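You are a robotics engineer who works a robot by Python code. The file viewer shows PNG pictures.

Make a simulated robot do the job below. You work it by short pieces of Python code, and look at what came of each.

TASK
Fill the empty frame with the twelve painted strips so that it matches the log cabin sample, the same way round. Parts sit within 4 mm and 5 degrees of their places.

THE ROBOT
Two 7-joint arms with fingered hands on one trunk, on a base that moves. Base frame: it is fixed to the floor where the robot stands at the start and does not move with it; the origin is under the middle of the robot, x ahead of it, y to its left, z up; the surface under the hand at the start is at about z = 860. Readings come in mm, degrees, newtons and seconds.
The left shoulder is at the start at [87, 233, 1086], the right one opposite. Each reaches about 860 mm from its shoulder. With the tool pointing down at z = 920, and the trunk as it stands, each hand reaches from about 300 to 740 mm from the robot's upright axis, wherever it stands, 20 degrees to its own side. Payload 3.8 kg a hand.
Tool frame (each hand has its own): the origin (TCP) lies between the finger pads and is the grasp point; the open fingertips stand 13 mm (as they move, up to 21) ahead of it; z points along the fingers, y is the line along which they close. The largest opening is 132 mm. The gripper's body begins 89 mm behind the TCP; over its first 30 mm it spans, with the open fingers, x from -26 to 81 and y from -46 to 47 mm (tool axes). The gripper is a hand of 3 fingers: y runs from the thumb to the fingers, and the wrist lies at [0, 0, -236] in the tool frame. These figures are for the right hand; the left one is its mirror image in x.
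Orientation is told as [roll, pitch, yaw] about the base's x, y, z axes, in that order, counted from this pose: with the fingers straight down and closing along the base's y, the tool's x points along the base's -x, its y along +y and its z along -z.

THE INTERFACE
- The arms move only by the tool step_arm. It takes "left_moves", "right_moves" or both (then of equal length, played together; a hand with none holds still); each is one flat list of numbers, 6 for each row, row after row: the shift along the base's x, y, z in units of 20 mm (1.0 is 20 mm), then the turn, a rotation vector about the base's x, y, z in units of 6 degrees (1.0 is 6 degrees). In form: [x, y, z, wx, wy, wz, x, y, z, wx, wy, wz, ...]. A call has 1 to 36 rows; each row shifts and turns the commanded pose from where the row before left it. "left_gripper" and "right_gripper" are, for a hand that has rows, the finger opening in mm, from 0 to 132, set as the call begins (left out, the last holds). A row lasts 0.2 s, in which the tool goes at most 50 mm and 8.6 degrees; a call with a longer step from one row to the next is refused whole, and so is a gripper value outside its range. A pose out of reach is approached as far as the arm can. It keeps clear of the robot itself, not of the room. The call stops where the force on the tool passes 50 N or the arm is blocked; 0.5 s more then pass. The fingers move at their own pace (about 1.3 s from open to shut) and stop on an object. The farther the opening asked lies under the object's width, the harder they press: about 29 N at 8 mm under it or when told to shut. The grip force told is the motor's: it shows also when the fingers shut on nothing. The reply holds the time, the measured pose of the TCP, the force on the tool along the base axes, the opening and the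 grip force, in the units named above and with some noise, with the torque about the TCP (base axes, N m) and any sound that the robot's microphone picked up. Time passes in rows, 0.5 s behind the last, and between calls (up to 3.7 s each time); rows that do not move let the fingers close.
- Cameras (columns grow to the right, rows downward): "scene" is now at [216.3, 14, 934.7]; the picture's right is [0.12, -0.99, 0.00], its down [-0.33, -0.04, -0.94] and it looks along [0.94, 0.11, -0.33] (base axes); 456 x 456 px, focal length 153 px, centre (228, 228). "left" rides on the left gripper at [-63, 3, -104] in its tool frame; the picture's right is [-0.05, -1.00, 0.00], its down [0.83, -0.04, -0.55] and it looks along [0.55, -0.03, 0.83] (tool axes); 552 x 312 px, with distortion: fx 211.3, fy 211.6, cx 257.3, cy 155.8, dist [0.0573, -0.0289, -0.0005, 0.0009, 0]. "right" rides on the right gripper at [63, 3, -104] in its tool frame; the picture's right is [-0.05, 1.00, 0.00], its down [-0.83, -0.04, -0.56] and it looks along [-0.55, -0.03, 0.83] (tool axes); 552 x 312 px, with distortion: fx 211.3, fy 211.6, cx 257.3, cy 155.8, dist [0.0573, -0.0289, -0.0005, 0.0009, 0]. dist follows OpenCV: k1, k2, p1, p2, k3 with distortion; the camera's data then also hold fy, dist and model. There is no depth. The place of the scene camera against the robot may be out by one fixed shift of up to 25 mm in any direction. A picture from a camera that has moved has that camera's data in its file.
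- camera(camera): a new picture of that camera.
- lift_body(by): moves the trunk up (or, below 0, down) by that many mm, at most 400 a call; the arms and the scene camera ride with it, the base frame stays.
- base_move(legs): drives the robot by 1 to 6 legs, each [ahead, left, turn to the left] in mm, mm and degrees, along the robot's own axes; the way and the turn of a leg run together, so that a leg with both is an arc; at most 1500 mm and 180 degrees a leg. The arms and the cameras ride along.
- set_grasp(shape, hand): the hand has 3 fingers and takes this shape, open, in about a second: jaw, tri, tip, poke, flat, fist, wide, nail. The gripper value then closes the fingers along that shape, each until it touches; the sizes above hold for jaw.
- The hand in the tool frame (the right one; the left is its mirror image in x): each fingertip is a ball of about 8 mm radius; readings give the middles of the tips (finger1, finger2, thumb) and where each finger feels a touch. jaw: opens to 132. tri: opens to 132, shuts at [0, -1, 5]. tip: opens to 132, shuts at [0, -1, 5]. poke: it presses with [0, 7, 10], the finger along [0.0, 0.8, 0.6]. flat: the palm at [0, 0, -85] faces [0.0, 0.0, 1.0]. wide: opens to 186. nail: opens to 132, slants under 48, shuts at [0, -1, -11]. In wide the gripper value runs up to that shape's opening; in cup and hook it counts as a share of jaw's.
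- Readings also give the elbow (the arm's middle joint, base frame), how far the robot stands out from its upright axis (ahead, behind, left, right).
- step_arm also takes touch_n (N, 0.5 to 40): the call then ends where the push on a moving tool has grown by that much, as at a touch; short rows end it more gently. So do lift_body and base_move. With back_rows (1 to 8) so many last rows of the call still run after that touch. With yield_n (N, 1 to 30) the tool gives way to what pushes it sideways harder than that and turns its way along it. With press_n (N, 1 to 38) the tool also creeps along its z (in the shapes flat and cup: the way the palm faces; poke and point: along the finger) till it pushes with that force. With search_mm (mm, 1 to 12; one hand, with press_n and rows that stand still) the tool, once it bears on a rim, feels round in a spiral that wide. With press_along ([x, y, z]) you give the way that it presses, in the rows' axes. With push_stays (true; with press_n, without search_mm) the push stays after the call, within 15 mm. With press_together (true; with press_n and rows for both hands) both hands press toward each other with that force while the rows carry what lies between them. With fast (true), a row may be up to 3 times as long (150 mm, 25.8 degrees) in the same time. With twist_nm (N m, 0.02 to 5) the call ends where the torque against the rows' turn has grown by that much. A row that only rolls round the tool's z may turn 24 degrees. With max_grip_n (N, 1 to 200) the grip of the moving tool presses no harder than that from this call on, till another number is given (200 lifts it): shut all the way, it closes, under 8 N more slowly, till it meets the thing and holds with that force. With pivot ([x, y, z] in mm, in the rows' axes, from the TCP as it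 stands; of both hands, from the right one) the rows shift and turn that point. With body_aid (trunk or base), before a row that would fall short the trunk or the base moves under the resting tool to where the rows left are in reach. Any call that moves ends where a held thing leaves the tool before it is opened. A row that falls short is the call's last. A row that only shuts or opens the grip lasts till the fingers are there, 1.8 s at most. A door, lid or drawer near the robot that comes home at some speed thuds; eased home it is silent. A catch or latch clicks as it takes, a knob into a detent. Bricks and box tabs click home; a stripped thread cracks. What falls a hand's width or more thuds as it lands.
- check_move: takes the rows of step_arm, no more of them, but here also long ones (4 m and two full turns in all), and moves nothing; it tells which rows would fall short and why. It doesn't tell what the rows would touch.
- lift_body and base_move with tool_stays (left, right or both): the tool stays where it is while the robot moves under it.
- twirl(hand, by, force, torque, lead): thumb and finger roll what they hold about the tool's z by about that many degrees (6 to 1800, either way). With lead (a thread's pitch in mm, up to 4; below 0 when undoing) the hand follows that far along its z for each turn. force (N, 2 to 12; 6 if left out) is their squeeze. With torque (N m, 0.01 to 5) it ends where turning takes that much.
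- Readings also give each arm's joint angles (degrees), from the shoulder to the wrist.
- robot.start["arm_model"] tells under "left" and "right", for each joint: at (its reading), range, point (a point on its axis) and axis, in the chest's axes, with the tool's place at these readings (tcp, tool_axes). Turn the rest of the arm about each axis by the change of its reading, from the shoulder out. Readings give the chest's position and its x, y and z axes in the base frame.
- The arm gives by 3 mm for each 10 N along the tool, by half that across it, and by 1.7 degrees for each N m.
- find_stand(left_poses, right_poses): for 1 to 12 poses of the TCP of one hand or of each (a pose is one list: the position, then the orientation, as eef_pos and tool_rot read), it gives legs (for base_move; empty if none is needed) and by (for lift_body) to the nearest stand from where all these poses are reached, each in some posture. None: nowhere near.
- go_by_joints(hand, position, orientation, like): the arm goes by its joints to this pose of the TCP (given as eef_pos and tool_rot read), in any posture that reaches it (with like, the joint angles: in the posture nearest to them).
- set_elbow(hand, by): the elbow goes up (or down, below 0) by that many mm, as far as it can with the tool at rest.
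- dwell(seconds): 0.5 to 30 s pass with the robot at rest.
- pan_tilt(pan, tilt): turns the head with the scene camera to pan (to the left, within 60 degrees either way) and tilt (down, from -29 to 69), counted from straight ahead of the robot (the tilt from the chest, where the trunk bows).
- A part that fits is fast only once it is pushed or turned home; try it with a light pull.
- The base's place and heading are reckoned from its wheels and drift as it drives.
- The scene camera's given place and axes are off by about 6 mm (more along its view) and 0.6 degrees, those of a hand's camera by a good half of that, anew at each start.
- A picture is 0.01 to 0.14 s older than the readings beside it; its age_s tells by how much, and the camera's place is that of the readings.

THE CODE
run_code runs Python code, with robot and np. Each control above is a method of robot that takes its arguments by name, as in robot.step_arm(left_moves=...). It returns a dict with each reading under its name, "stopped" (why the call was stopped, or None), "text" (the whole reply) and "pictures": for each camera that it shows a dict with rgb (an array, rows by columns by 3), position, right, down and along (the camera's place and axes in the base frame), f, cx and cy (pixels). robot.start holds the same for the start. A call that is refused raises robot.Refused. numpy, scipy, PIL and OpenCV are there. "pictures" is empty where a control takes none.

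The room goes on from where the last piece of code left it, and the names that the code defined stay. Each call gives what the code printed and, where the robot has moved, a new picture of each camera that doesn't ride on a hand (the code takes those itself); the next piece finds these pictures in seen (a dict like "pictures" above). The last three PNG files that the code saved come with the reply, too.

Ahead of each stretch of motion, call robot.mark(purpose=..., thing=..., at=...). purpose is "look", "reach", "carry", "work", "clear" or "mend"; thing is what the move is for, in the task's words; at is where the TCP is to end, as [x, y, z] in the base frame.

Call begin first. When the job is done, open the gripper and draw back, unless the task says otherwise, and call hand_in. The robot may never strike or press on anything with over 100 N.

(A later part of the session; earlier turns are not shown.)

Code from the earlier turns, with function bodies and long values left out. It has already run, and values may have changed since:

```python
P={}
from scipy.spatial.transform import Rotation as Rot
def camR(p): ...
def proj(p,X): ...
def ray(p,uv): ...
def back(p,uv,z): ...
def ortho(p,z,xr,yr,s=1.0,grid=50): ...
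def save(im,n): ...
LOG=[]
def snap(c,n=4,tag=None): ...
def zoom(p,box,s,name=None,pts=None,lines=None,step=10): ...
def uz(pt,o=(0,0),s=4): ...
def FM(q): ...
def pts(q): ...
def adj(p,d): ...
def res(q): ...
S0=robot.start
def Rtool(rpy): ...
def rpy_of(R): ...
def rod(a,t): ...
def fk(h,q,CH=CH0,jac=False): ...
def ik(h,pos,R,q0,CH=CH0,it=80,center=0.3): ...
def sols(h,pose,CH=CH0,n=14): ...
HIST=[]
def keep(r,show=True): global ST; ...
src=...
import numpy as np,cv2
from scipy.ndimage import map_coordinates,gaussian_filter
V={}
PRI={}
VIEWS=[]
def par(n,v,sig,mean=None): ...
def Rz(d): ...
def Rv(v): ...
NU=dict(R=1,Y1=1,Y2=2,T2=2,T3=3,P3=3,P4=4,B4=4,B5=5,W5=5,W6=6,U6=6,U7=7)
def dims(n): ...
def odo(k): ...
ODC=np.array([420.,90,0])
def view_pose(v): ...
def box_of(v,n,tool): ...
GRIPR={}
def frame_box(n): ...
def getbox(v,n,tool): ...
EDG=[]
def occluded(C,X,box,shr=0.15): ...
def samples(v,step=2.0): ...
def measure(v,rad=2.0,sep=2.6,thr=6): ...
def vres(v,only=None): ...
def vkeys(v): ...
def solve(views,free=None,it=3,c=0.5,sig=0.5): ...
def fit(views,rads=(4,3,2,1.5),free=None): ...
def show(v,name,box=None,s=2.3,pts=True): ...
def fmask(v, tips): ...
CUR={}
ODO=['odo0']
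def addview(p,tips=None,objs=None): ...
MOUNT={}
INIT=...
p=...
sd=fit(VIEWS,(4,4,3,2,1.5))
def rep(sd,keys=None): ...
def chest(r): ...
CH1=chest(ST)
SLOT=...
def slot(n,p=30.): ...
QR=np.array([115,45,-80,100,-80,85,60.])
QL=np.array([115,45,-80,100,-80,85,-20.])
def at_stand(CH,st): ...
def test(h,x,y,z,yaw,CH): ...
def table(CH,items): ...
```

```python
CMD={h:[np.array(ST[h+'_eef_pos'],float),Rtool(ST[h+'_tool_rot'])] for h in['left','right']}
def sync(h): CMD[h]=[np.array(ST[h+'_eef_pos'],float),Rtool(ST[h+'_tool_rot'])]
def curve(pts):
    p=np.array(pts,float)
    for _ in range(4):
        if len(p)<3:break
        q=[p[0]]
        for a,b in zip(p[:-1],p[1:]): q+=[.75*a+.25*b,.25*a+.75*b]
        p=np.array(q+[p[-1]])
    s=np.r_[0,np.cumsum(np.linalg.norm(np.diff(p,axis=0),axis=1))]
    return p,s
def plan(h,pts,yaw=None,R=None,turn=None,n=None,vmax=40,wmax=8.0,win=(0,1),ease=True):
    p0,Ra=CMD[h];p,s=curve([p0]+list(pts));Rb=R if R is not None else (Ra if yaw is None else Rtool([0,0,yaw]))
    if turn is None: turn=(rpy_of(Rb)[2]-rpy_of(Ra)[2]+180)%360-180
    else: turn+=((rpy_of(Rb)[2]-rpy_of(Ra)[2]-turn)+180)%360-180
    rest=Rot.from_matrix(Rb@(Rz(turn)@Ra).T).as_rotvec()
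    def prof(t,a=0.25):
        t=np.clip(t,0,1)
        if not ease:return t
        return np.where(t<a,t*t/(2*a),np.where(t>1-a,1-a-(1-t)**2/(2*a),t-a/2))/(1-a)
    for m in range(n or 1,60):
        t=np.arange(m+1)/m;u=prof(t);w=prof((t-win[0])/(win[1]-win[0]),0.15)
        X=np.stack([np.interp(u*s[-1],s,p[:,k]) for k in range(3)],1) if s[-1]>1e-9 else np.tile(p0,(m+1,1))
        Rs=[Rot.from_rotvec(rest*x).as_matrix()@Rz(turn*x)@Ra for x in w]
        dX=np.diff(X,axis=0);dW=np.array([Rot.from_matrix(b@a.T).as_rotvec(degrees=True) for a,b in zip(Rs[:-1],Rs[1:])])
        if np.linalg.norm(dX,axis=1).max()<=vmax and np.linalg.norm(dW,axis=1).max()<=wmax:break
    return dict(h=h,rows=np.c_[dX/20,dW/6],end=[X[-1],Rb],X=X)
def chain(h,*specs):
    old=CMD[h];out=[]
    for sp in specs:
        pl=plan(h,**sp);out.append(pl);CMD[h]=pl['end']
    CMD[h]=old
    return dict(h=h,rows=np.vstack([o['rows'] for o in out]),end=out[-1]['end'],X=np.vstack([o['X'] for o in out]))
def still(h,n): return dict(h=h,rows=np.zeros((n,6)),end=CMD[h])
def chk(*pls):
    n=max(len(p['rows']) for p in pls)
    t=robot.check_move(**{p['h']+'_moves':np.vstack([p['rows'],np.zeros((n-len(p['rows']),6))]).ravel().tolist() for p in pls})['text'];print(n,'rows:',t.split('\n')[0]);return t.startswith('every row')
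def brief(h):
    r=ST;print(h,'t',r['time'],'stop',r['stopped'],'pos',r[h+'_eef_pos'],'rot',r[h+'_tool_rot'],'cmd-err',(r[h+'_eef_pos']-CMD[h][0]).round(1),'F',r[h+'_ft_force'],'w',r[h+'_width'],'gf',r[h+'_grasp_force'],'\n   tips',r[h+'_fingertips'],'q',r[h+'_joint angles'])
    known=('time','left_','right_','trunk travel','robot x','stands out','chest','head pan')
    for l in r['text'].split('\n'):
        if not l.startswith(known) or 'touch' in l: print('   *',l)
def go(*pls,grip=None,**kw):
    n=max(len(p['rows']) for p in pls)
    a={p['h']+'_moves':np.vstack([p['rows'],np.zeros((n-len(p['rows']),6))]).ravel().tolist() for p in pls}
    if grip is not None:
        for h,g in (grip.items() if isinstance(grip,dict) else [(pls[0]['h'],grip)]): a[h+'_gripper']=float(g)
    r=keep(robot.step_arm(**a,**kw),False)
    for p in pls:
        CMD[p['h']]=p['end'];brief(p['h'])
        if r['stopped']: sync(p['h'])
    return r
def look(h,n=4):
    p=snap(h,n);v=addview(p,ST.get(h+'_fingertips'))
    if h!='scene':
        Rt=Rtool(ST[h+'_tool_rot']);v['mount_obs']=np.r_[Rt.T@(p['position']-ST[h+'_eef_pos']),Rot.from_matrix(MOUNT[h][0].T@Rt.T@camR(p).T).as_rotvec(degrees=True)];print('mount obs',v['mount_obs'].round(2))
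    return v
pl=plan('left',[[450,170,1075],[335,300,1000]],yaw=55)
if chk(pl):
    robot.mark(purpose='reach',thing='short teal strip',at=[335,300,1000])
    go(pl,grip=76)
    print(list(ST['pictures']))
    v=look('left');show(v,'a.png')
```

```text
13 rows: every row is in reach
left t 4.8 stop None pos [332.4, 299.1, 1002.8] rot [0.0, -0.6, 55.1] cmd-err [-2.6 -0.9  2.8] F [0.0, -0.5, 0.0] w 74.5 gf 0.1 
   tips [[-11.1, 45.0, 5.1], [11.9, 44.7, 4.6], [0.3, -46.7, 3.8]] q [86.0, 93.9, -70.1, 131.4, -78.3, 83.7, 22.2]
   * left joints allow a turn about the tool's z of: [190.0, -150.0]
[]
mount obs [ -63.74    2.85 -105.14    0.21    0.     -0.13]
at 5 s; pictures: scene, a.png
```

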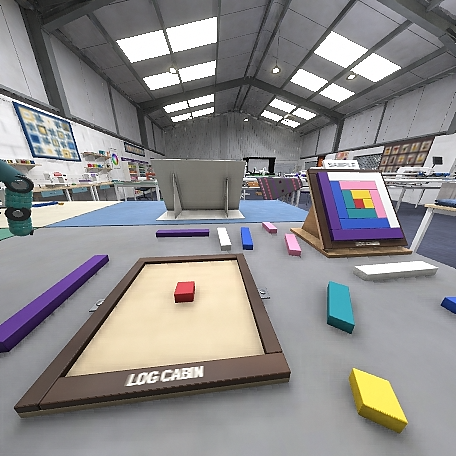

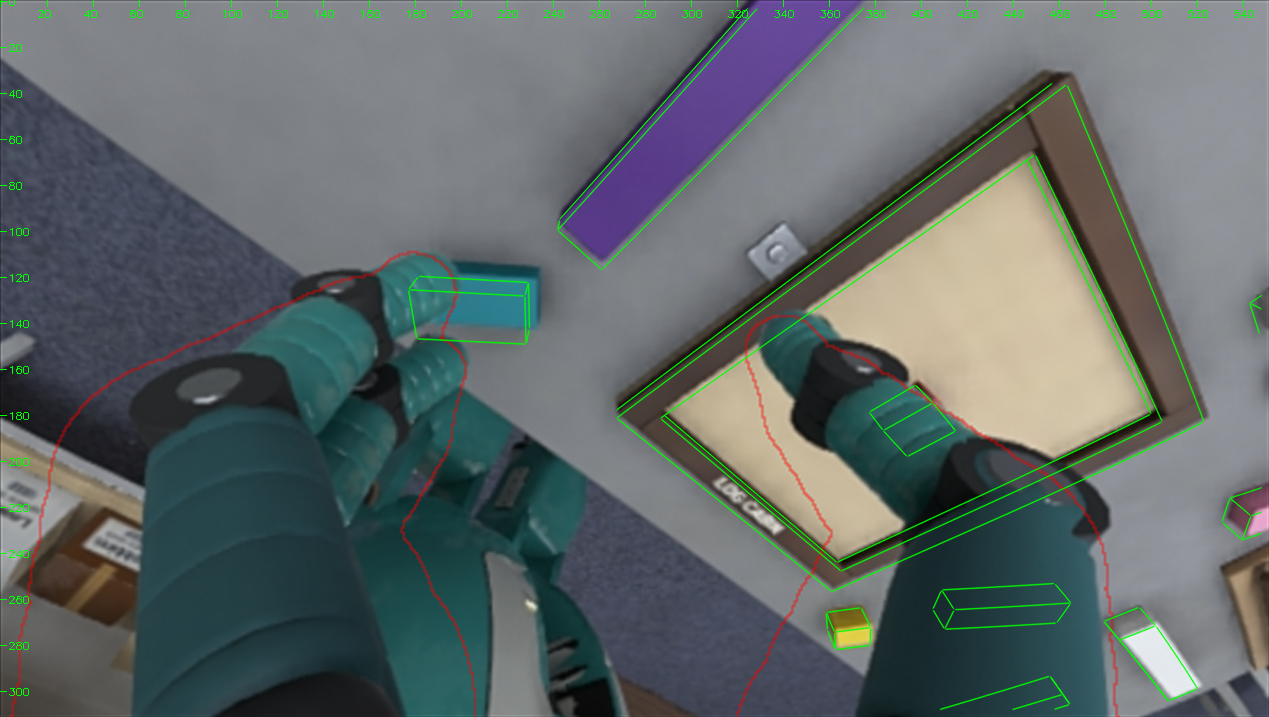

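```python
V['T2_t'][:]=[256,281,-36];PRI['T2_t'][0][:]=V['T2_t']
sd=fit(VIEWS,(5,3,2,1.5));rep(sd,['T2_t','Y1_t','U7_t','camleft','camright','frame','fd','strip','z','v6'])
CMD['left'][0]+=[-1.4,-.4,2.8];CMD['left'][1]=Rot.from_rotvec(Rz(55)@np.radians([0.1,-0.3,-0.1])).as_matrix()@CMD['left'][1]
g=V['Y1_t'];yaw=g[2]+90
tgt=np.array([g[0]+4,g[1],950])
q,e,m,el=test('right',*tgt,yaw,chest(ST));print(q.round(0),e,m,el)
show(VIEWS[-1],'a.png');
```

```text
T2_t [255.08 279.67 -35.46] +- [24.48 17.37  0.94]
Y1_t [ 323.87 -131.07  -16.02] +- [0.84 0.86 0.31]
U7_t [415.93 315.68  14.79] +- [1.46 1.44 0.21]
camleft [-1.28  3.86  2.83  0.01 -0.15  0.03] +- [1.37 1.48 1.53 0.06 0.11 0.16]
camright [ 3.92  2.03 -3.41  0.16 -0.1   0.28] +- [1.21 1.11 1.64 0.09 0.12 0.16]
frame [424.54  93.24  12.7 ] +- [1.06 1.11 0.19]
fd [211.53 249.68] +- [0.62 0.74]
strip [29.18 17.06 30.13] +- [0.1  0.08 0.1 ]
z [859.17   8.62   7.35] +- [1.7  0.12 0.09]
v6 [-0.09 -0.14 -0.12 -0.02  0.03 -0.03] +- [0.39 0.39 0.31 0.06 0.07 0.05]
[106.  62. -94. 130. -85.  71. 104.] 6.064092718647771e-13 13.59370738611463 [ 288.74890872 -411.54813771 1282.31654478]
at 5 s; pictures: a.png
```

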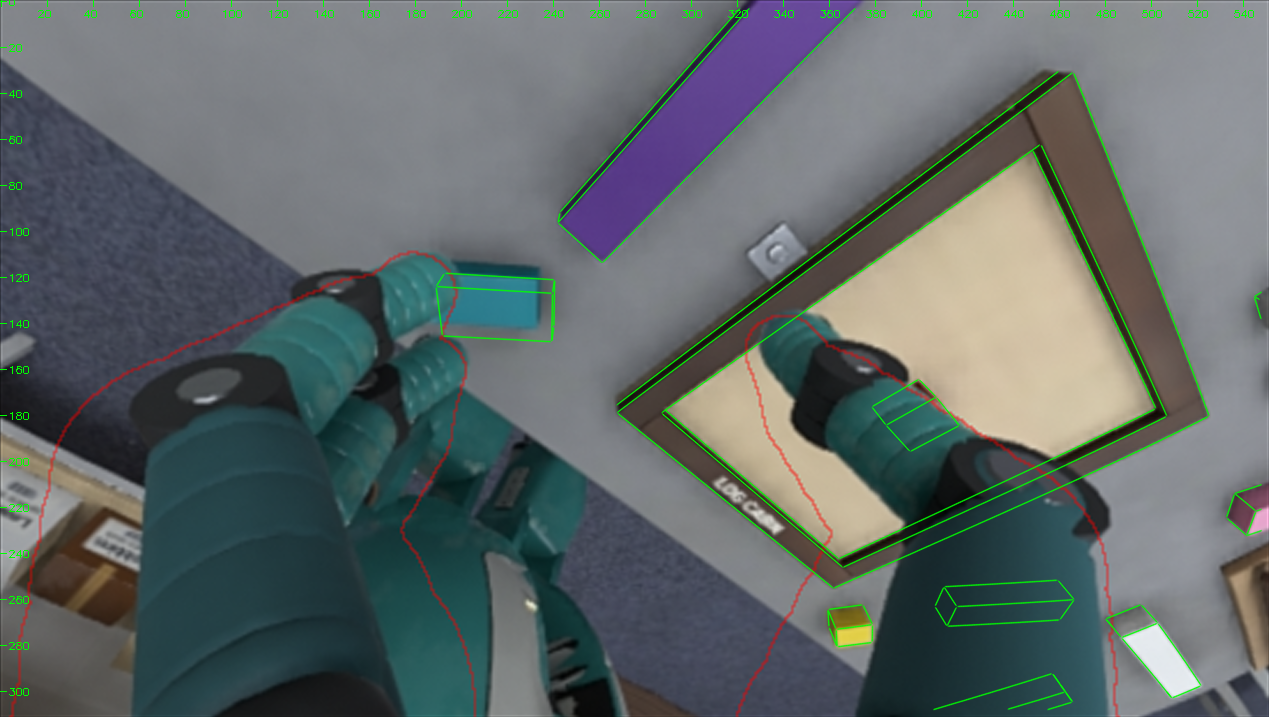

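```python
V['T2_t'][:]=[253.5,290,-35.5];PRI['T2_t'][0][:]=V['T2_t']
fit([VIEWS[6]],(3,2,1.5),free=lambda k:k=='T2_t');print(V['T2_t'])
show(VIEWS[6],'b.png',(150,80,290,170),6)
tgt=np.array([328,-131,965.]);yaw=74.
q,e,m,el=test('right',*tgt,yaw,chest(ST))
robot.mark(purpose='reach',thing='small yellow square',at=tgt.tolist())
r=keep(robot.go_by_joints(hand='right',position=tgt.tolist(),orientation=[0,0,yaw],like=q.tolist()),False)
CMD['right']=[tgt.copy(),Rtool([0,0,yaw])];brief('right')
v=look('right');show(v,'a.png');
```

```text
[253.57644858 290.10000916 -35.9627869 ]
right t 8.7 stop None pos [327.8, -130.4, 964.5] rot [0.1, 0.1, 74.1] cmd-err [-0.2  0.6 -0.5] F [-0.3, 0.5, -0.1] w 131.7 gf 0.1 
   tips [[11.4, 74.4, 4.8], [-12.1, 74.0, 5.2], [0.1, -75.2, 4.3]] q [105.2, 62.5, -90.5, 130.1, -82.5, 73.3, 103.2]
mount obs [  65.08    2.8  -102.88   -0.1    -0.05    0.05]
at 9 s; pictures: scene, b.png, a.png
```

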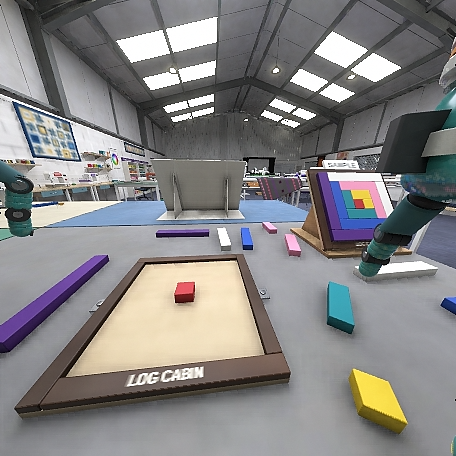

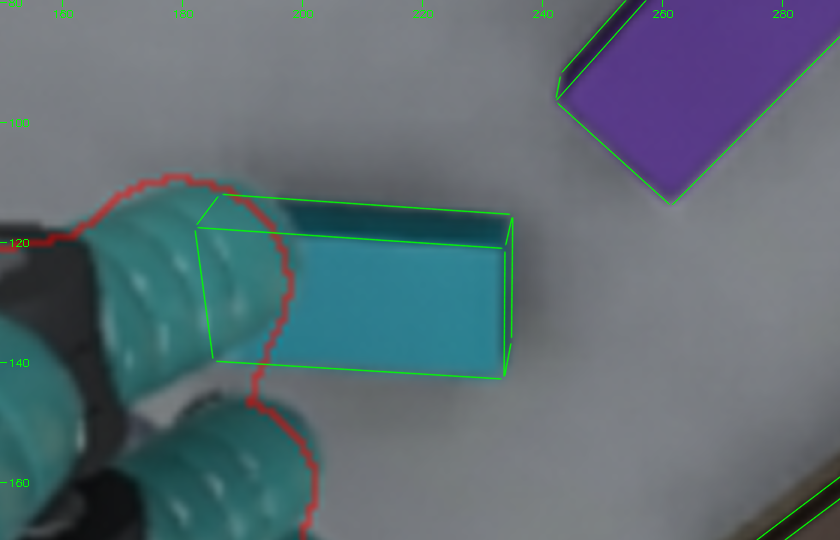

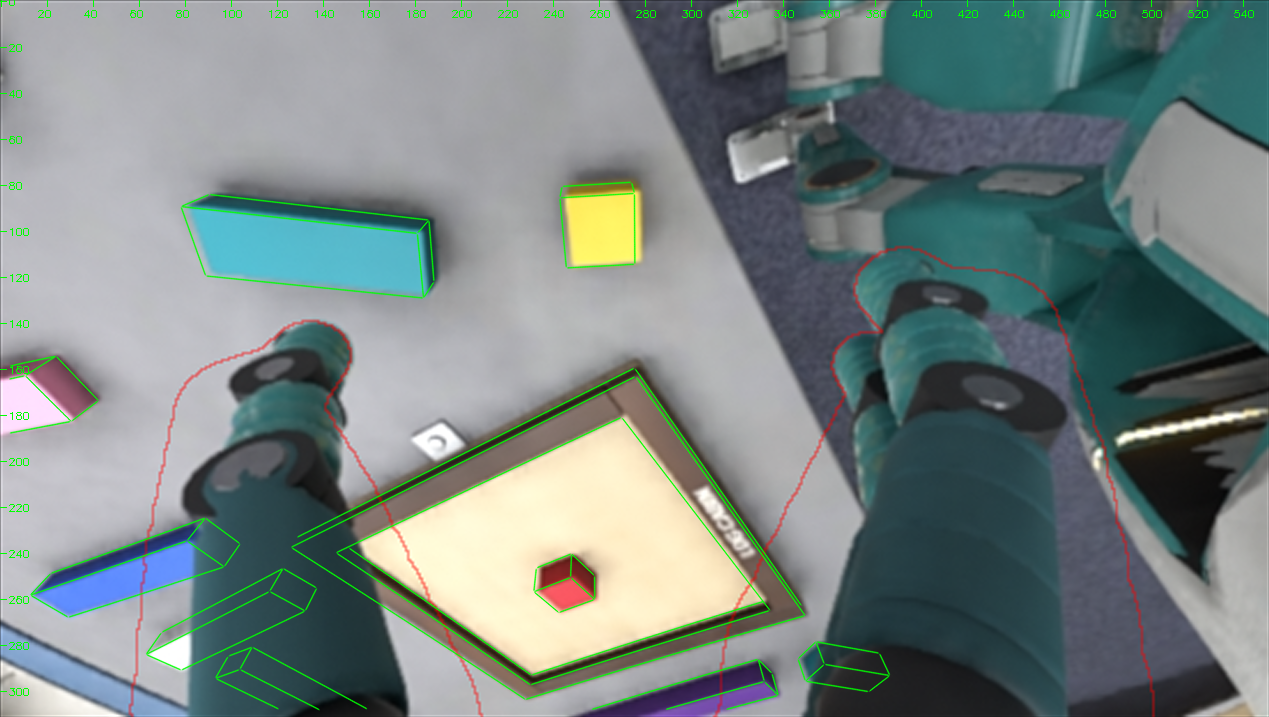

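```python
VIEWS[6]['skip']=()
sd=fit(VIEWS,(3,2,1.5));rep(sd,['Y1_t','T3_t','R_f','camleft','camright','frame','fd','strip','z']+[v['pert'] for v in VIEWS])
print([np.sqrt(np.mean(vres(v)**2)).round(2) for v in VIEWS])
q,tool=view_pose(VIEWS[-1]);print(tool[1],rpy_of(tool[0]))
for uv in [(481,80),(490,50),(466,160),(474,200),(520,270),(400,30),(345,20)]:
    print(uv,[back(q,uv,z)[0].round(0) for z in (880,860,835)])
show(VIEWS[-1],'a.png',(60,60,380,312),4);
```

```text
Y1_t [ 323.3  -132.36  -15.97] +- [0.46 0.51 0.27]
T3_t [ 439.99 -162.62  -25.65] +- [0.62 0.71 0.18]
R_f [425.34  92.2   12.83] +- [0.81 0.8  0.57]
camleft [-1.9   2.03  2.92 -0.01 -0.27  0.21] +- [0.95 1.13 1.52 0.06 0.09 0.12]
camright [ 4.48  0.26 -3.92  0.25 -0.19  0.45] +- [0.59 0.53 1.54 0.06 0.09 0.12]
frame [425.12  91.98  12.48] +- [0.81 0.79 0.14]
fd [212.08 250.34] +- [0.39 0.47]
strip [29.24 17.05 30.13] +- [0.07 0.06 0.08]
z [858.6    8.63   7.28] +- [1.57 0.1  0.09]
v0 [ -4.53 -16.28  -1.79  -0.62   0.11  -0.23] +- [0.52 0.56 1.54 0.02 0.03 0.15]
v1 [ 0.13 -0.22 -0.12  0.02 -0.11 -0.03] +- [0.29 0.28 0.26 0.05 0.06 0.05]
v2 [ 0.34  0.08  0.13 -0.01 -0.12 -0.06] +- [0.34 0.32 0.3  0.05 0.06 0.05]
v3 [ -4.33 -16.1   -1.45  -0.67   0.16  -0.22] +- [0.52 0.53 1.53 0.03 0.05 0.14]
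v4 [ 0.04  0.    0.21 -0.05  0.08  0.06] +- [0.3  0.29 0.28 0.05 0.06 0.05]
v5 [-0.45  0.18 -0.15 -0.01  0.07  0.04] +- [0.35 0.32 0.34 0.05 0.06 0.05]
v6 [-0.29  0.06 -0.16 -0.02  0.04 -0.04] +- [0.37 0.36 0.3  0.06 0.06 0.05]
v7 [ 0.24 -0.08  0.13 -0.05  0.04 -0.  ] +- [0.37 0.37 0.36 0.06 0.06 0.05]
[np.float64(0.42), np.float64(0.26), np.float64(0.25), np.float64(0.38), np.float64(0.21), np.float64(0.21), np.float64(0.27), np.float64(0.2)]
[ 326.39156143 -131.88328599  965.52966112] [ 0.1034037   0.0542833  74.03322586]
(481, 80) [array([141., -86., 880.]), array([123., -75., 860.]), array([102., -60., 835.])]
(490, 50) [array([ 138., -110.,  880.]), array([ 120., -101.,  860.]), array([ 98., -90., 835.])]
(466, 160) [array([139.,   3., 880.]), array([121.,  24., 860.]), array([ 99.,  50., 835.])]
(474, 200) [array([120.,  73., 880.]), array([100., 101., 860.]), array([ 76., 136., 835.])]
(520, 270) [array([ 11., 285., 880.]), array([-20., 335., 860.]), array([-59., 398., 835.])]
(400, 30) [array([ 207., -149.,  880.]), array([ 196., -144.,  860.]), array([ 183., -138.,  835.])]
(345, 20) [array([ 245., -170.,  880.]), array([ 239., -167.,  860.]), array([ 231., -164.,  835.])]
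at 9 s; pictures: a.png
```

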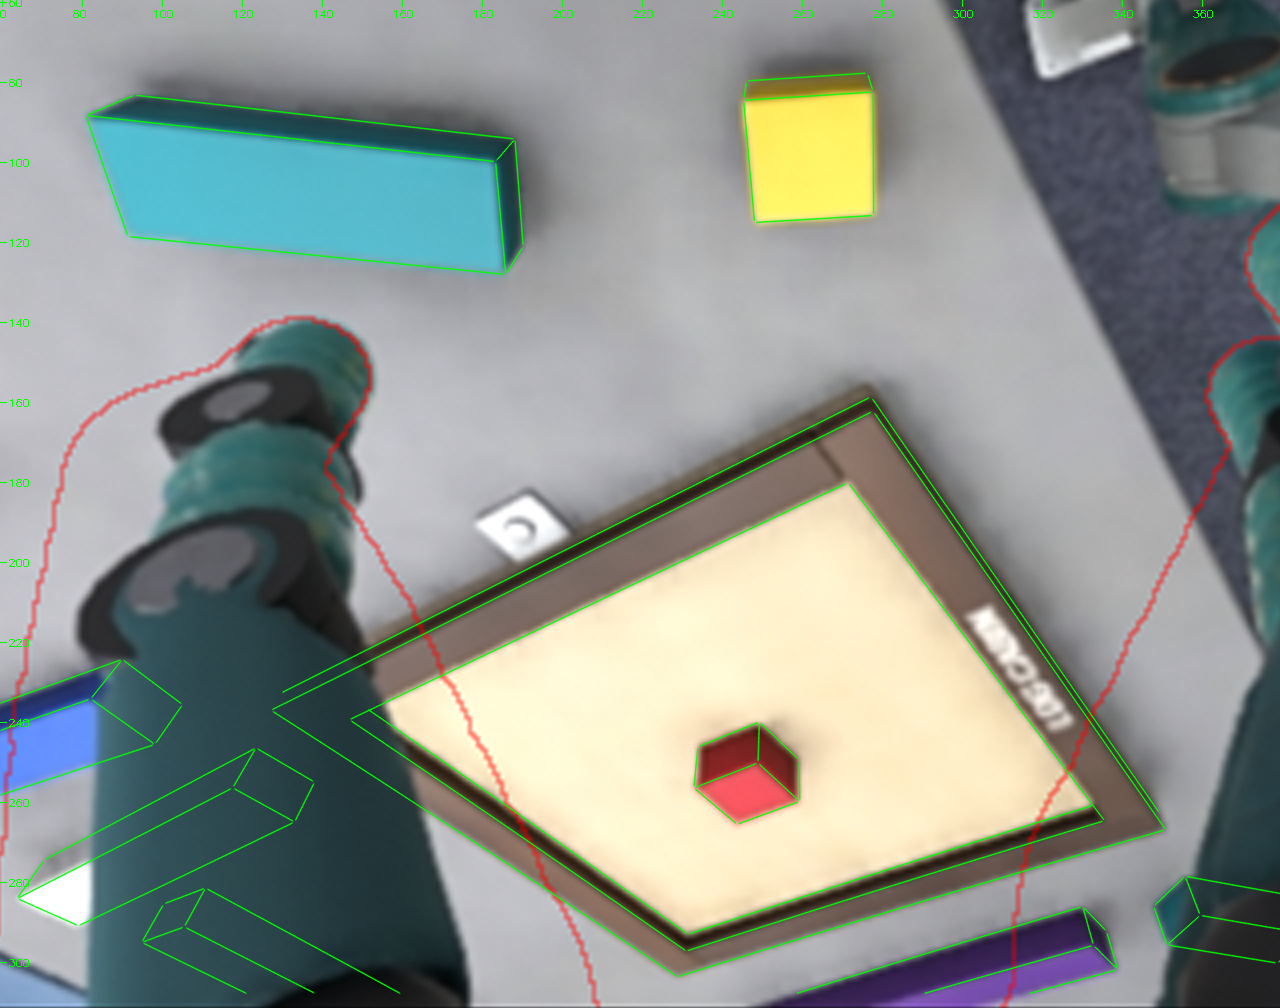

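```python
def upd_mount():
    for h in['left','right']:
        o=[v['mount_obs'] for v in VIEWS if v['hand']==h and 'mount_obs' in v and v['odo']]
        o=[x[:3] for x in o]+[dict(left=[-63.3,3.7,-104.2],right=[64,1,-101.8])[h]]
        MOUNT[h]=(MOUNT[h][0],np.mean(o,0))
upd_mount();print(MOUNT['right'][1])
def w2o(X,yaw=None):
    Ro,to=odo(ODO[-1]);Y=Ro.T@(np.asarray(X,float)-to)
    return Y if yaw is None else (Y,yaw-V[ODO[-1]][2])
def grasp_pose(h,n,yaw0,dx=0,zc=10.5,zt=None):
    g=V[CUR[n][1]];yaw=g[2]+90*np.round((yaw0-g[2])/90);R=Rtool([0,0,yaw])
    mid=np.array([-.35 if h=='right' else .0,-.7,0])
    X=np.array([g[0],g[1],(ZT if zt is None else zt)+zc+4.7])+R@(np.array([dx,0,0])-mid)
    return w2o(X,yaw)
ZT=859.6
X,yaw=grasp_pose('right','Y1',74,dx=1.0,zc=11);print(X,yaw)
robot.mark(purpose='reach',thing='small yellow square',at=X.round(1).tolist())
go(plan('right',[X+[0,0,45],X],yaw=yaw,n=8),grip=44)
v=look('right');sd=fit([v],(3,2,1.5),free=lambda k:k in(v['pert'],'Y1_t'));rep(sd)
q,tool=view_pose(v);print('strip in tool',tool[0].T@(box_of(v,'Y1',tool)[1]-tool[1]))
show(v,'a.png',(140,60,400,260),4.5);
```

```text
[  64.54024046    1.89981582 -102.34092016]
[ 322.25194079 -133.46100419  875.3       ] 74.03070129364069
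right t 10.8 stop None pos [323.3, -134.1, 875.4] rot [0.1, 0.0, 74.0] cmd-err [ 1.  -0.6  0.1] F [0.7, 0.1, -0.1] w 42.5 gf 0.0 
   tips [[11.7, 25.2, 4.1], [-12.0, 25.2, 4.5], [-0.8, -31.2, 3.5]] q [95.8, 57.4, -97.3, 129.1, -97.6, 67.3, 108.1]
   * right joints allow a turn about the tool's z of: [60.0, -280.0]
mount obs [  62.83    3.8  -102.79    0.     -0.02    0.18]
Y1_t [ 323.21 -134.07  -12.87] +- [ 7.08 29.16  5.31]
v8 [-0.2  -0.58 -1.44 -0.02  0.01 -0.03] +- [0.12 0.11 0.15 0.05 0.03 0.04]
strip in tool [ 1.08410937 -1.82845741  7.28795984]
at 11 s; pictures: scene, a.png
```

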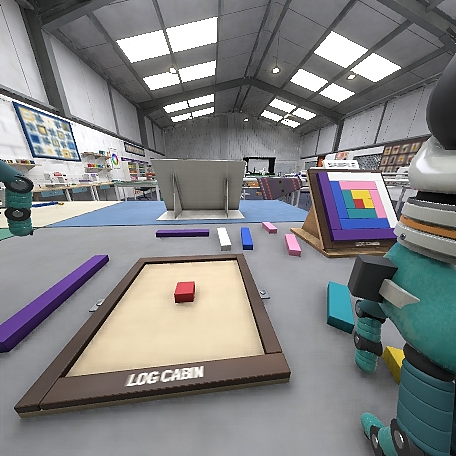

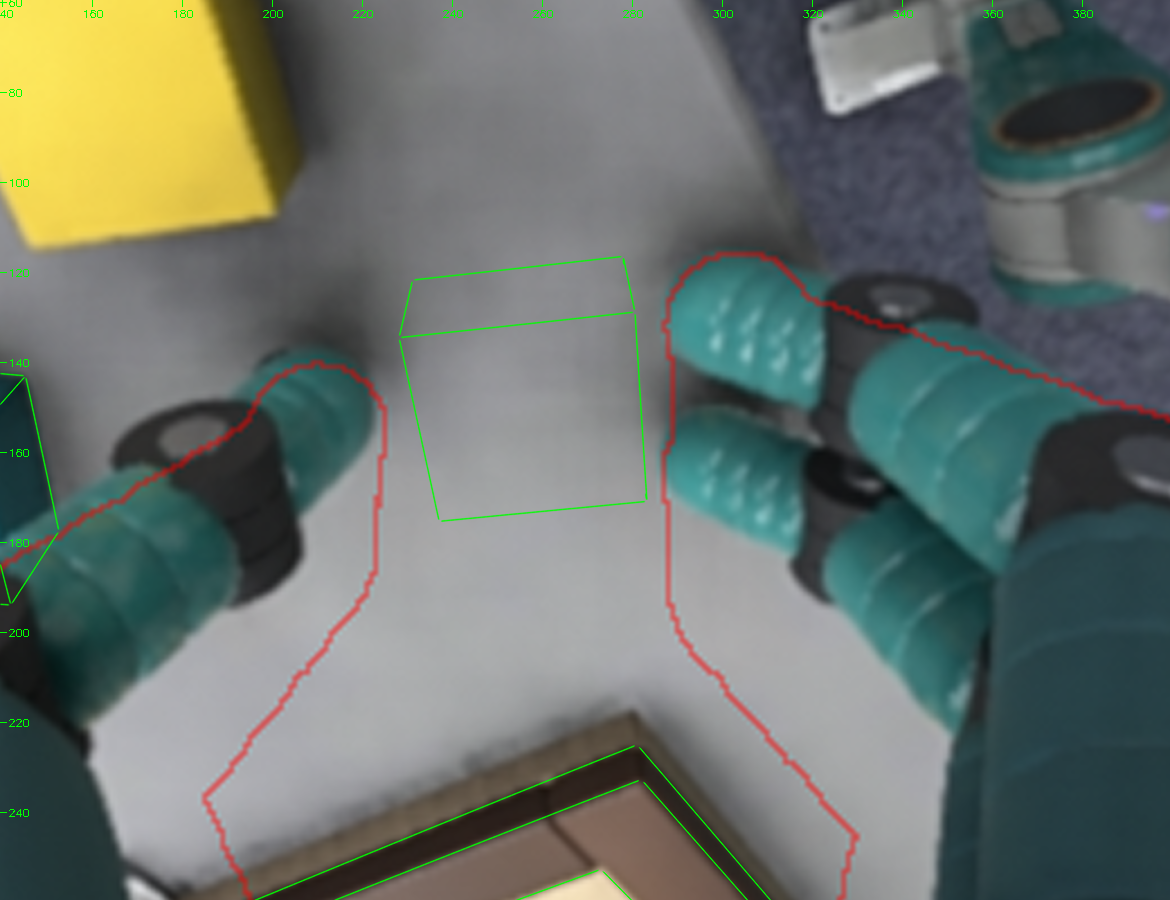

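```python
print(ST['text'])
zoom(v['p'],(0,0,552,312),2.3,'a.png',step=20)
q,tool=view_pose(v)
print(back(q,[(146,114.5),(201,107.5)],876.6),back(q,[(207,95)],859.6))
ps=snap('scene',4);zoom(ps,(300,260,456,456),5,'b.png',step=20)
pl_=HIST[-2];print(pl_['right_elbow'],pl_['chest position'],ST['chest position'])
```

```text
time: 10.8
left_eef_pos: [332.3, 299.4, 1002.9]
left_tool_rot: [0.1, -0.6, 54.9]
left_ft_force: [0.0, 0.0, -0.1]
left_torque: [0.03, -0.01, 0.01]
left_width: 74.5
left_grasp_force: 0.0
left_shape: jaw
left_fingertips: [[-11.1, 45.0, 5.1], [11.9, 44.7, 4.6], [0.3, -46.7, 3.8]]
left_joint angles: [86.0, 93.9, -70.2, 131.4, -78.3, 83.7, 22.1]
left_elbow: [145.7, 528.3, 1267.9]
right_eef_pos: [323.3, -134.1, 875.4]
right_tool_rot: [0.1, 0.0, 74.0]
right_ft_force: [0.7, 0.1, -0.1]
right_torque: [-0.02, -0.02, 0.0]
right_width: 42.5
right_grasp_force: 0.0
right_shape: jaw
right_fingertips: [[11.7, 25.2, 4.1], [-12.0, 25.2, 4.5], [-0.8, -31.2, 3.5]]
right_joint angles: [95.8, 57.4, -97.3, 129.1, -97.6, 67.3, 108.1]
right_elbow: [302.9, -406.8, 1228.8]
right joints allow a turn about the tool's z of: [60.0, -280.0]
trunk travel left (down, up): [-475.0, 7.0]
robot x, y, heading: [-0.0, -0.3, 0.1]
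stands out: [400.0, 280.0, 603.0, 480.0]
chest position: [-12.1, 0.6, 1179.5]
chest axes: [[0.9884, 0.0, -0.1519], [0.0, 1.0, 0.0], [0.1519, 0.0, 0.9884]]
head pan, tilt: [6.6, 19.4]
[[ 368.93213388 -176.7269799   876.6       ]
 [ 340.59472686 -170.79042033  876.6       ]] [[ 340.31833859 -171.77209402  859.6       ]]
[286.5, -413.6, 1283.7] [-12.5, 0.7, 1179.8] [-12.1, 0.6, 1179.5]
at 11 s; pictures: a.png, b.png
```

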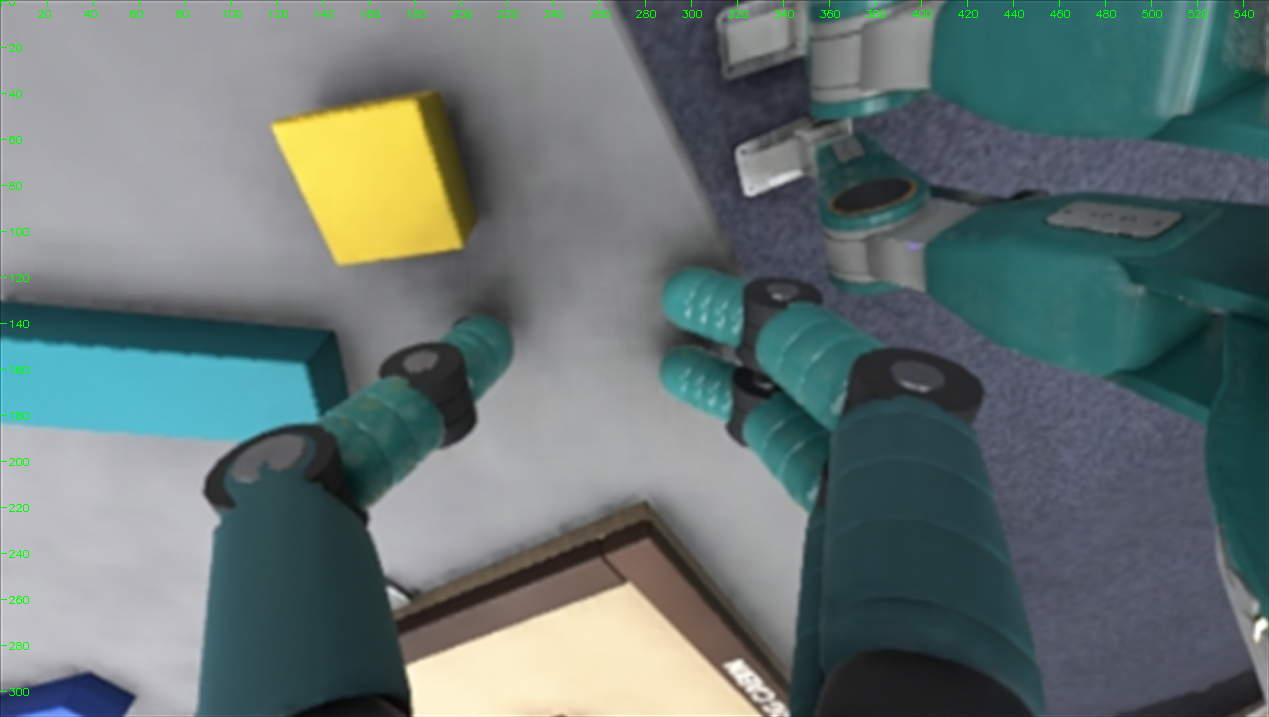

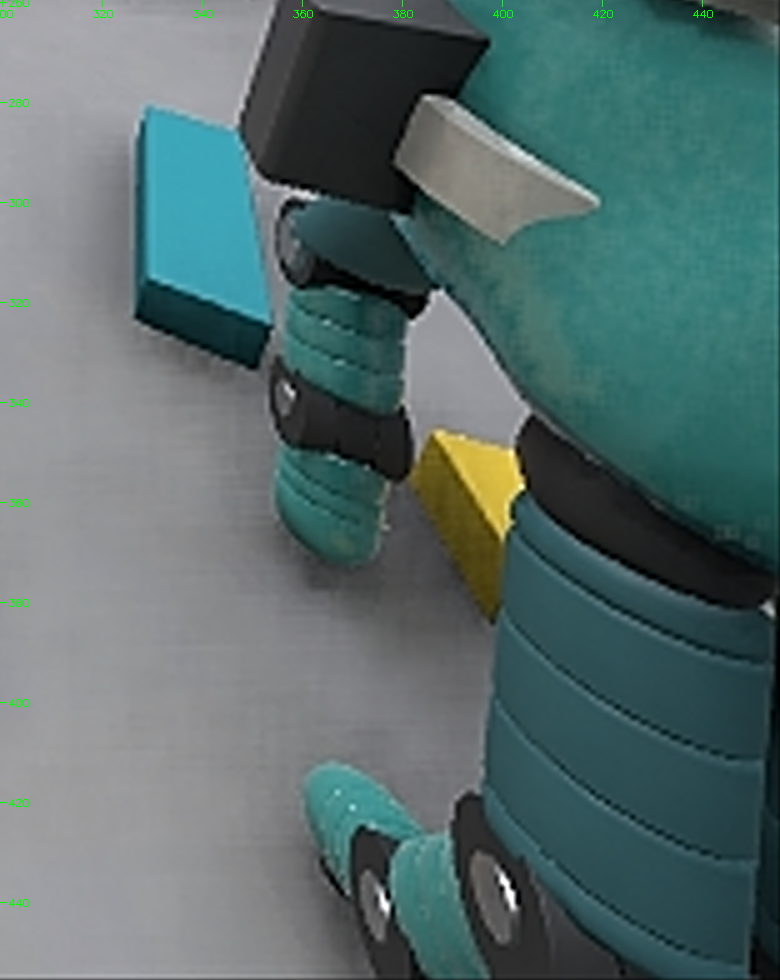

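```python
par('Y1_t2',[352,-188,-12],[30,30,20]);CUR['Y1']=('table','Y1_t2');v['objs']['Y1']=CUR['Y1']
V[v['pert']][:]=0
# narrower, slanted finger mask
def fmask(v,tips):
    q,tool=view_pose(v);Hh,Ww=q['rgb'].shape[:2]
    m=np.zeros(Hh*Ww,bool)
    for T in np.array(tips,float):
        sg=1 if T[1]>0 else -1;ay=abs(T[1])
        sl=np.radians(np.interp(ay,[20,30,45,75],[30,24,14,0]))
        j1=T+22*np.array([0,sg*np.sin(sl),-np.cos(sl)]);base=np.array([T[0],sg*30,-88]);j2=j1*0.6+base*0.4
        j2[1]=sg*np.interp(ay,[20,45,75],[50,58,66])
        for a,b,ra,rb in[(T,(T+j1)/2,9,9.5),((T+j1)/2,j1,9.5,12),(j1,j2,12,15),(j2,base,15,16)]:
            for f in np.linspace(0,1,6):
                c=camR(q)@(tool[1]+tool[0]@(a+(b-a)*f)-q['position']);r=ra+(rb-ra)*f
                m|=(RAYS@c)>np.sqrt(max(1,c@c-r*r))
    v['mask']=m.reshape(Hh,Ww).astype(np.uint8)
fmask(v,ST['right_fingertips'])
fit([v],(5,3,2),free=lambda k:k in(v['pert'],'Y1_t2'))
sd=fit(VIEWS,(2,1.5));rep(sd,['Y1_t2','T3_t','camleft','camright','frame','fd','strip','z','v7','v8'])
show(v,'a.png')
X,yaw=grasp_pose('right','Y1',74,dx=1.0,zc=11);print(X,yaw)
robot.mark(purpose='mend',thing='small yellow square',at=(X+[0,0,28]).round(1).tolist())
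go(plan('right',[CMD['right'][0]+[0,0,48],X+[0,0,48],X+[0,0,28]],yaw=yaw,n=9),grip=58)
v=look('right');sd=fit([v],(3,2,1.5),free=lambda k:k in(v['pert'],'Y1_t2'));rep(sd)
q,tool=view_pose(v);print('strip in tool',tool[0].T@(box_of(v,'Y1',tool)[1]-tool[1]))
show(v,'b.png');
```

```text
Y1_t2 [ 352.04 -187.6   -10.98] +- [0.45 0.53 0.35]
T3_t [ 439.24 -162.47  -25.68] +- [0.52 0.67 0.17]
camleft [-0.79  1.73  2.88 -0.01 -0.28  0.21] +- [0.85 1.09 1.52 0.06 0.09 0.12]
camright [ 4.69  0.76 -3.43  0.25 -0.21  0.46] +- [0.51 0.46 1.52 0.05 0.09 0.12]
frame [424.45  91.47  12.47] +- [0.77 0.74 0.14]
fd [211.59 249.65] +- [0.33 0.39]
strip [29.12 17.05 30.05] +- [0.06 0.06 0.07]
z [859.27   8.57   7.38] +- [1.54 0.1  0.08]
v7 [ 0.35  0.26  0.61 -0.03  0.02  0.01] +- [0.28 0.28 0.28 0.05 0.05 0.05]
v8 [-0.07 -0.29 -0.54 -0.02 -0.   -0.03] +- [0.29 0.29 0.32 0.06 0.05 0.06]
[ 351.09589003 -188.79294934  875.3       ] 79.0222094708492
right t 12.9 stop None pos [351.9, -190.0, 904.6] rot [0.1, 0.0, 78.7] cmd-err [ 0.8 -1.2  1.3] F [-0.5, -0.4, -0.5] w 57.5 gf 0.0 
   tips [[11.9, 37.1, 5.1], [-11.3, 36.3, 5.2], [0.0, -38.2, 3.8]] q [97.3, 68.7, -96.5, 127.4, -91.3, 68.0, 89.1]
   * right joints allow a turn about the tool's z of: [80.0, -260.0]
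mount obs [  63.74    3.76 -102.99    0.08   -0.      0.09]
Y1_t2 [ 352.01 -187.66  -10.92] +- [0.16 0.13 0.43]
v9 [-0.32 -0.06 -0.41  0.08  0.02  0.01] +- [0.16 0.13 0.15 0.04 0.03 0.03]
strip in tool [-1.77747953 -1.93126678 36.95829292]
at 13 s; pictures: scene, a.png, b.png
```

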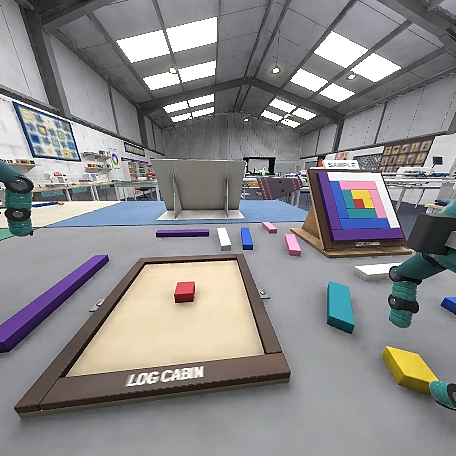

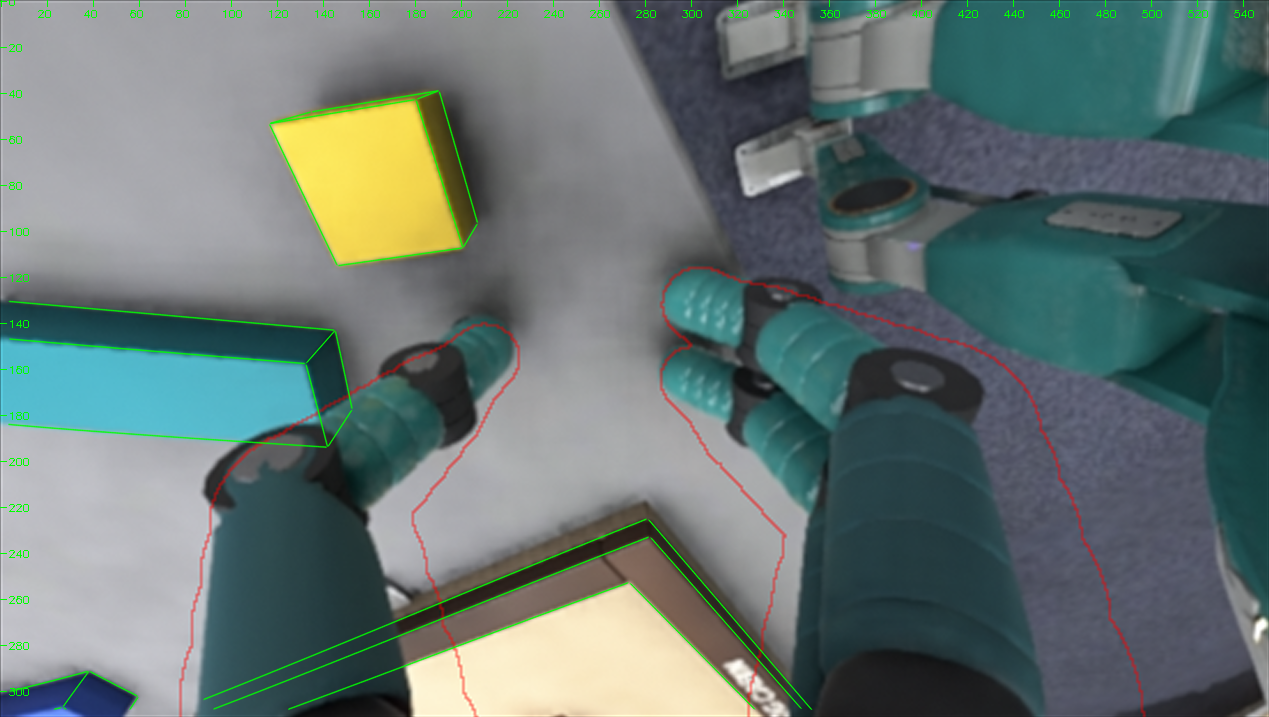

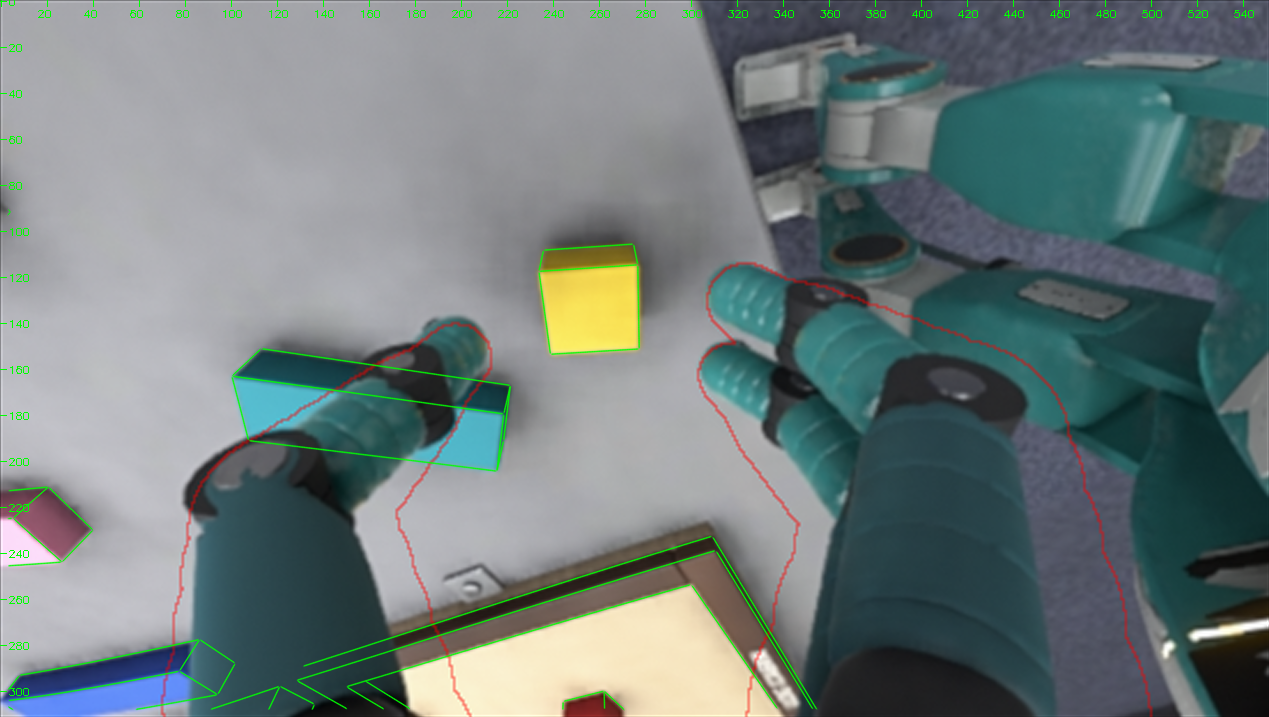

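```python
pL=robot.camera(camera='left')['pictures']['left'];print(pL['position'],VIEWS[6]['p']['position'],ST['left_eef_pos'],ST['left_tool_rot'],pL['along'],VIEWS[6]['p']['along'])
print(robot.camera(camera='right')['pictures']['right']['position'],v['p']['position'])
upd_mount();print(MOUNT['right'][1])
X,yaw=grasp_pose('right','Y1',74,dx=1.0,zc=11);print(X,yaw)
robot.mark(purpose='reach',thing='small yellow square',at=X.round(1).tolist())
go(plan('right',[X],yaw=yaw,n=6,ease=False),touch_n=3)
v=look('right');sd=fit([v],(3,2,1.5),free=lambda k:k in(v['pert'],'Y1_t2'));rep(sd)
q,tool=view_pose(v);print('strip in tool',tool[0].T@(box_of(v,'Y1',tool)[1]-tool[1]))
show(v,'b.png',(140,60,400,260),4.5);
```

```text
[ 365.8  352.2 1108.6] [ 365.9  352.1 1108.6] [332.3, 299.3, 1002.8] [0.1, -0.6, 54.9] [-0.2886 -0.463  -0.8381] [-0.288  -0.4636 -0.8379]
[ 335.9 -251.8 1007.6] [ 335.9 -251.8 1007.6]
[  63.91245171    2.84013911 -102.61723936]
[ 351.06252592 -188.85386246  875.3       ] 79.07710657090509
right t 14.6 stop None pos [350.9, -188.8, 875.0] rot [0.2, 0.1, 79.2] cmd-err [-0.2  0.1 -0.3] F [-1.0, 0.6, -0.6] w 57.5 gf 0.0 
   tips [[11.9, 37.1, 5.1], [-11.3, 36.3, 5.2], [0.0, -38.2, 3.8]] q [93.9, 66.7, -97.8, 126.3, -95.7, 66.0, 90.0]
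   * right joints allow a turn about the tool's z of: [80.0, -260.0]
mount obs [  63.52    3.14 -104.18   -0.07   -0.22   -0.05]
Y1_t2 [ 352.07 -187.62  -11.24] +- [0.17 0.13 0.35]
v10 [-1.01 -1.38 -1.37  0.07  0.13 -0.04] +- [0.17 0.13 0.13 0.04 0.04 0.05]
strip in tool [-2.43166418 -1.49108905  7.46239988]
at 15 s; pictures: scene, b.png
```

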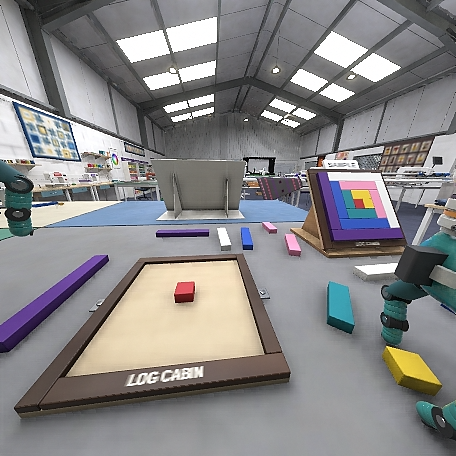

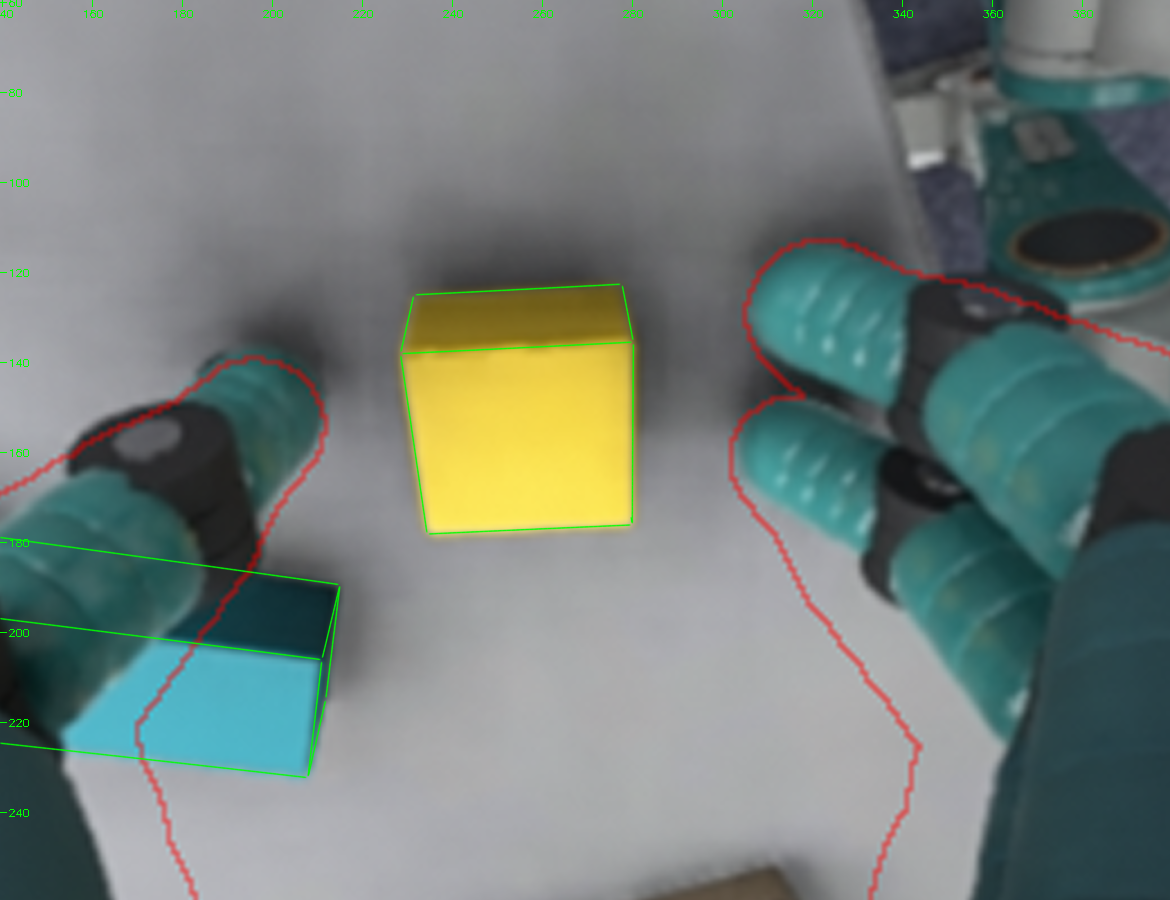

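```python
for w in VIEWS:
    if w['hand']: PRI[w['pert']][1][:]=[.7,.7,.7,.1,.1,.1]
sd=fit(VIEWS,(2,1.5));rep(sd,['Y1_t2','T3_t','camleft','camright','frame','fd','strip','z'])
for w in VIEWS:
    if w['hand']:
        q,tool=view_pose(w);print(w['pert'],w['hand'],(tool[0].T@V[w['pert']][:3]).round(2),(camR(q)@V[w['pert']][3:]).round(2),(w['mount_obs']-np.r_[MOUNT[w['hand']][1],0,0,0]).round(2) if 'mount_obs' in w else '')
def balls(v,tips,r=8):
    q,tool=view_pose(v);L=[]
    for T in tips:
        c=tool[1]+tool[0]@np.array(T);d=c-q['position'];D=np.linalg.norm(d);d/=D;a=np.cross(d,[1,0,0]);a/=np.linalg.norm(a);b=np.cross(d,a);t=np.linspace(0,2*np.pi,60)
        L.append(proj(q,c+r*D/np.sqrt(D*D-r*r)*(np.cos(t)[:,None]*a+np.sin(t)[:,None]*b)))
    return L
q,tool=view_pose(v);print('strip in tool',tool[0].T@(box_of(v,'Y1',tool)[1]-tool[1]))
zoom(v['p'],(170,100,350,200),7,'a.png',lines=balls(v,ST['right_fingertips']))
zoom(VIEWS[6]['p'],(140,90,380,200),5,'b.png',lines=balls(VIEWS[6],ST['left_fingertips']));
```

```text
Y1_t2 [ 352.08 -187.22  -10.88] +- [0.53 0.59 0.26]
T3_t [ 439.06 -161.77  -25.39] +- [0.62 0.74 0.17]
camleft [-0.09  2.48  2.79 -0.03 -0.21  0.09] +- [1.04 1.22 1.54 0.07 0.1  0.14]
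camright [ 4.71  0.97 -3.02  0.2  -0.12  0.34] +- [0.6  0.56 1.53 0.05 0.1  0.13]
frame [423.64  91.69  12.62] +- [0.92 0.85 0.16]
fd [211.38 249.49] +- [0.4  0.47]
strip [29.07 17.04 29.98] +- [0.06 0.06 0.07]
z [859.77   8.47   7.39] +- [1.56 0.09 0.07]
v1 left [-0.24 -0.28 -0.02] [ 0.12 -0.04  0.02] 
v2 right [-0.48  0.24 -0.33] [-0.13 -0.02  0.04] 
v4 left [-0.16 -0.03  0.05] [-0.08  0.07 -0.04] 
v5 right [0.79 0.41 0.29] [ 0.04  0.01 -0.03] 
v6 left [0.4  0.5  0.19] [-0.05 -0.04  0.03] [-0.22 -0.43 -0.47  0.21  0.   -0.13]
v7 right [-0.62 -0.51 -1.06] [ 0.08 -0.01 -0.02] [ 1.17 -0.04 -0.26 -0.1  -0.05  0.05]
v8 right [ 0.01 -0.36  0.07] [ 0.06 -0.06 -0.03] [-1.08  0.96 -0.18  0.   -0.02  0.18]
v9 right [-0.43 -0.08 -0.01] [-0.04 -0.01 -0.01] [-0.18  0.92 -0.38  0.08 -0.    0.09]
v10 right [1.1  0.37 0.82] [-0.    0.07  0.09] [-0.39  0.3  -1.56 -0.07 -0.22 -0.05]
strip in tool [-2.37477657 -1.05615707  7.52782531]
at 15 s; pictures: a.png, b.png
```

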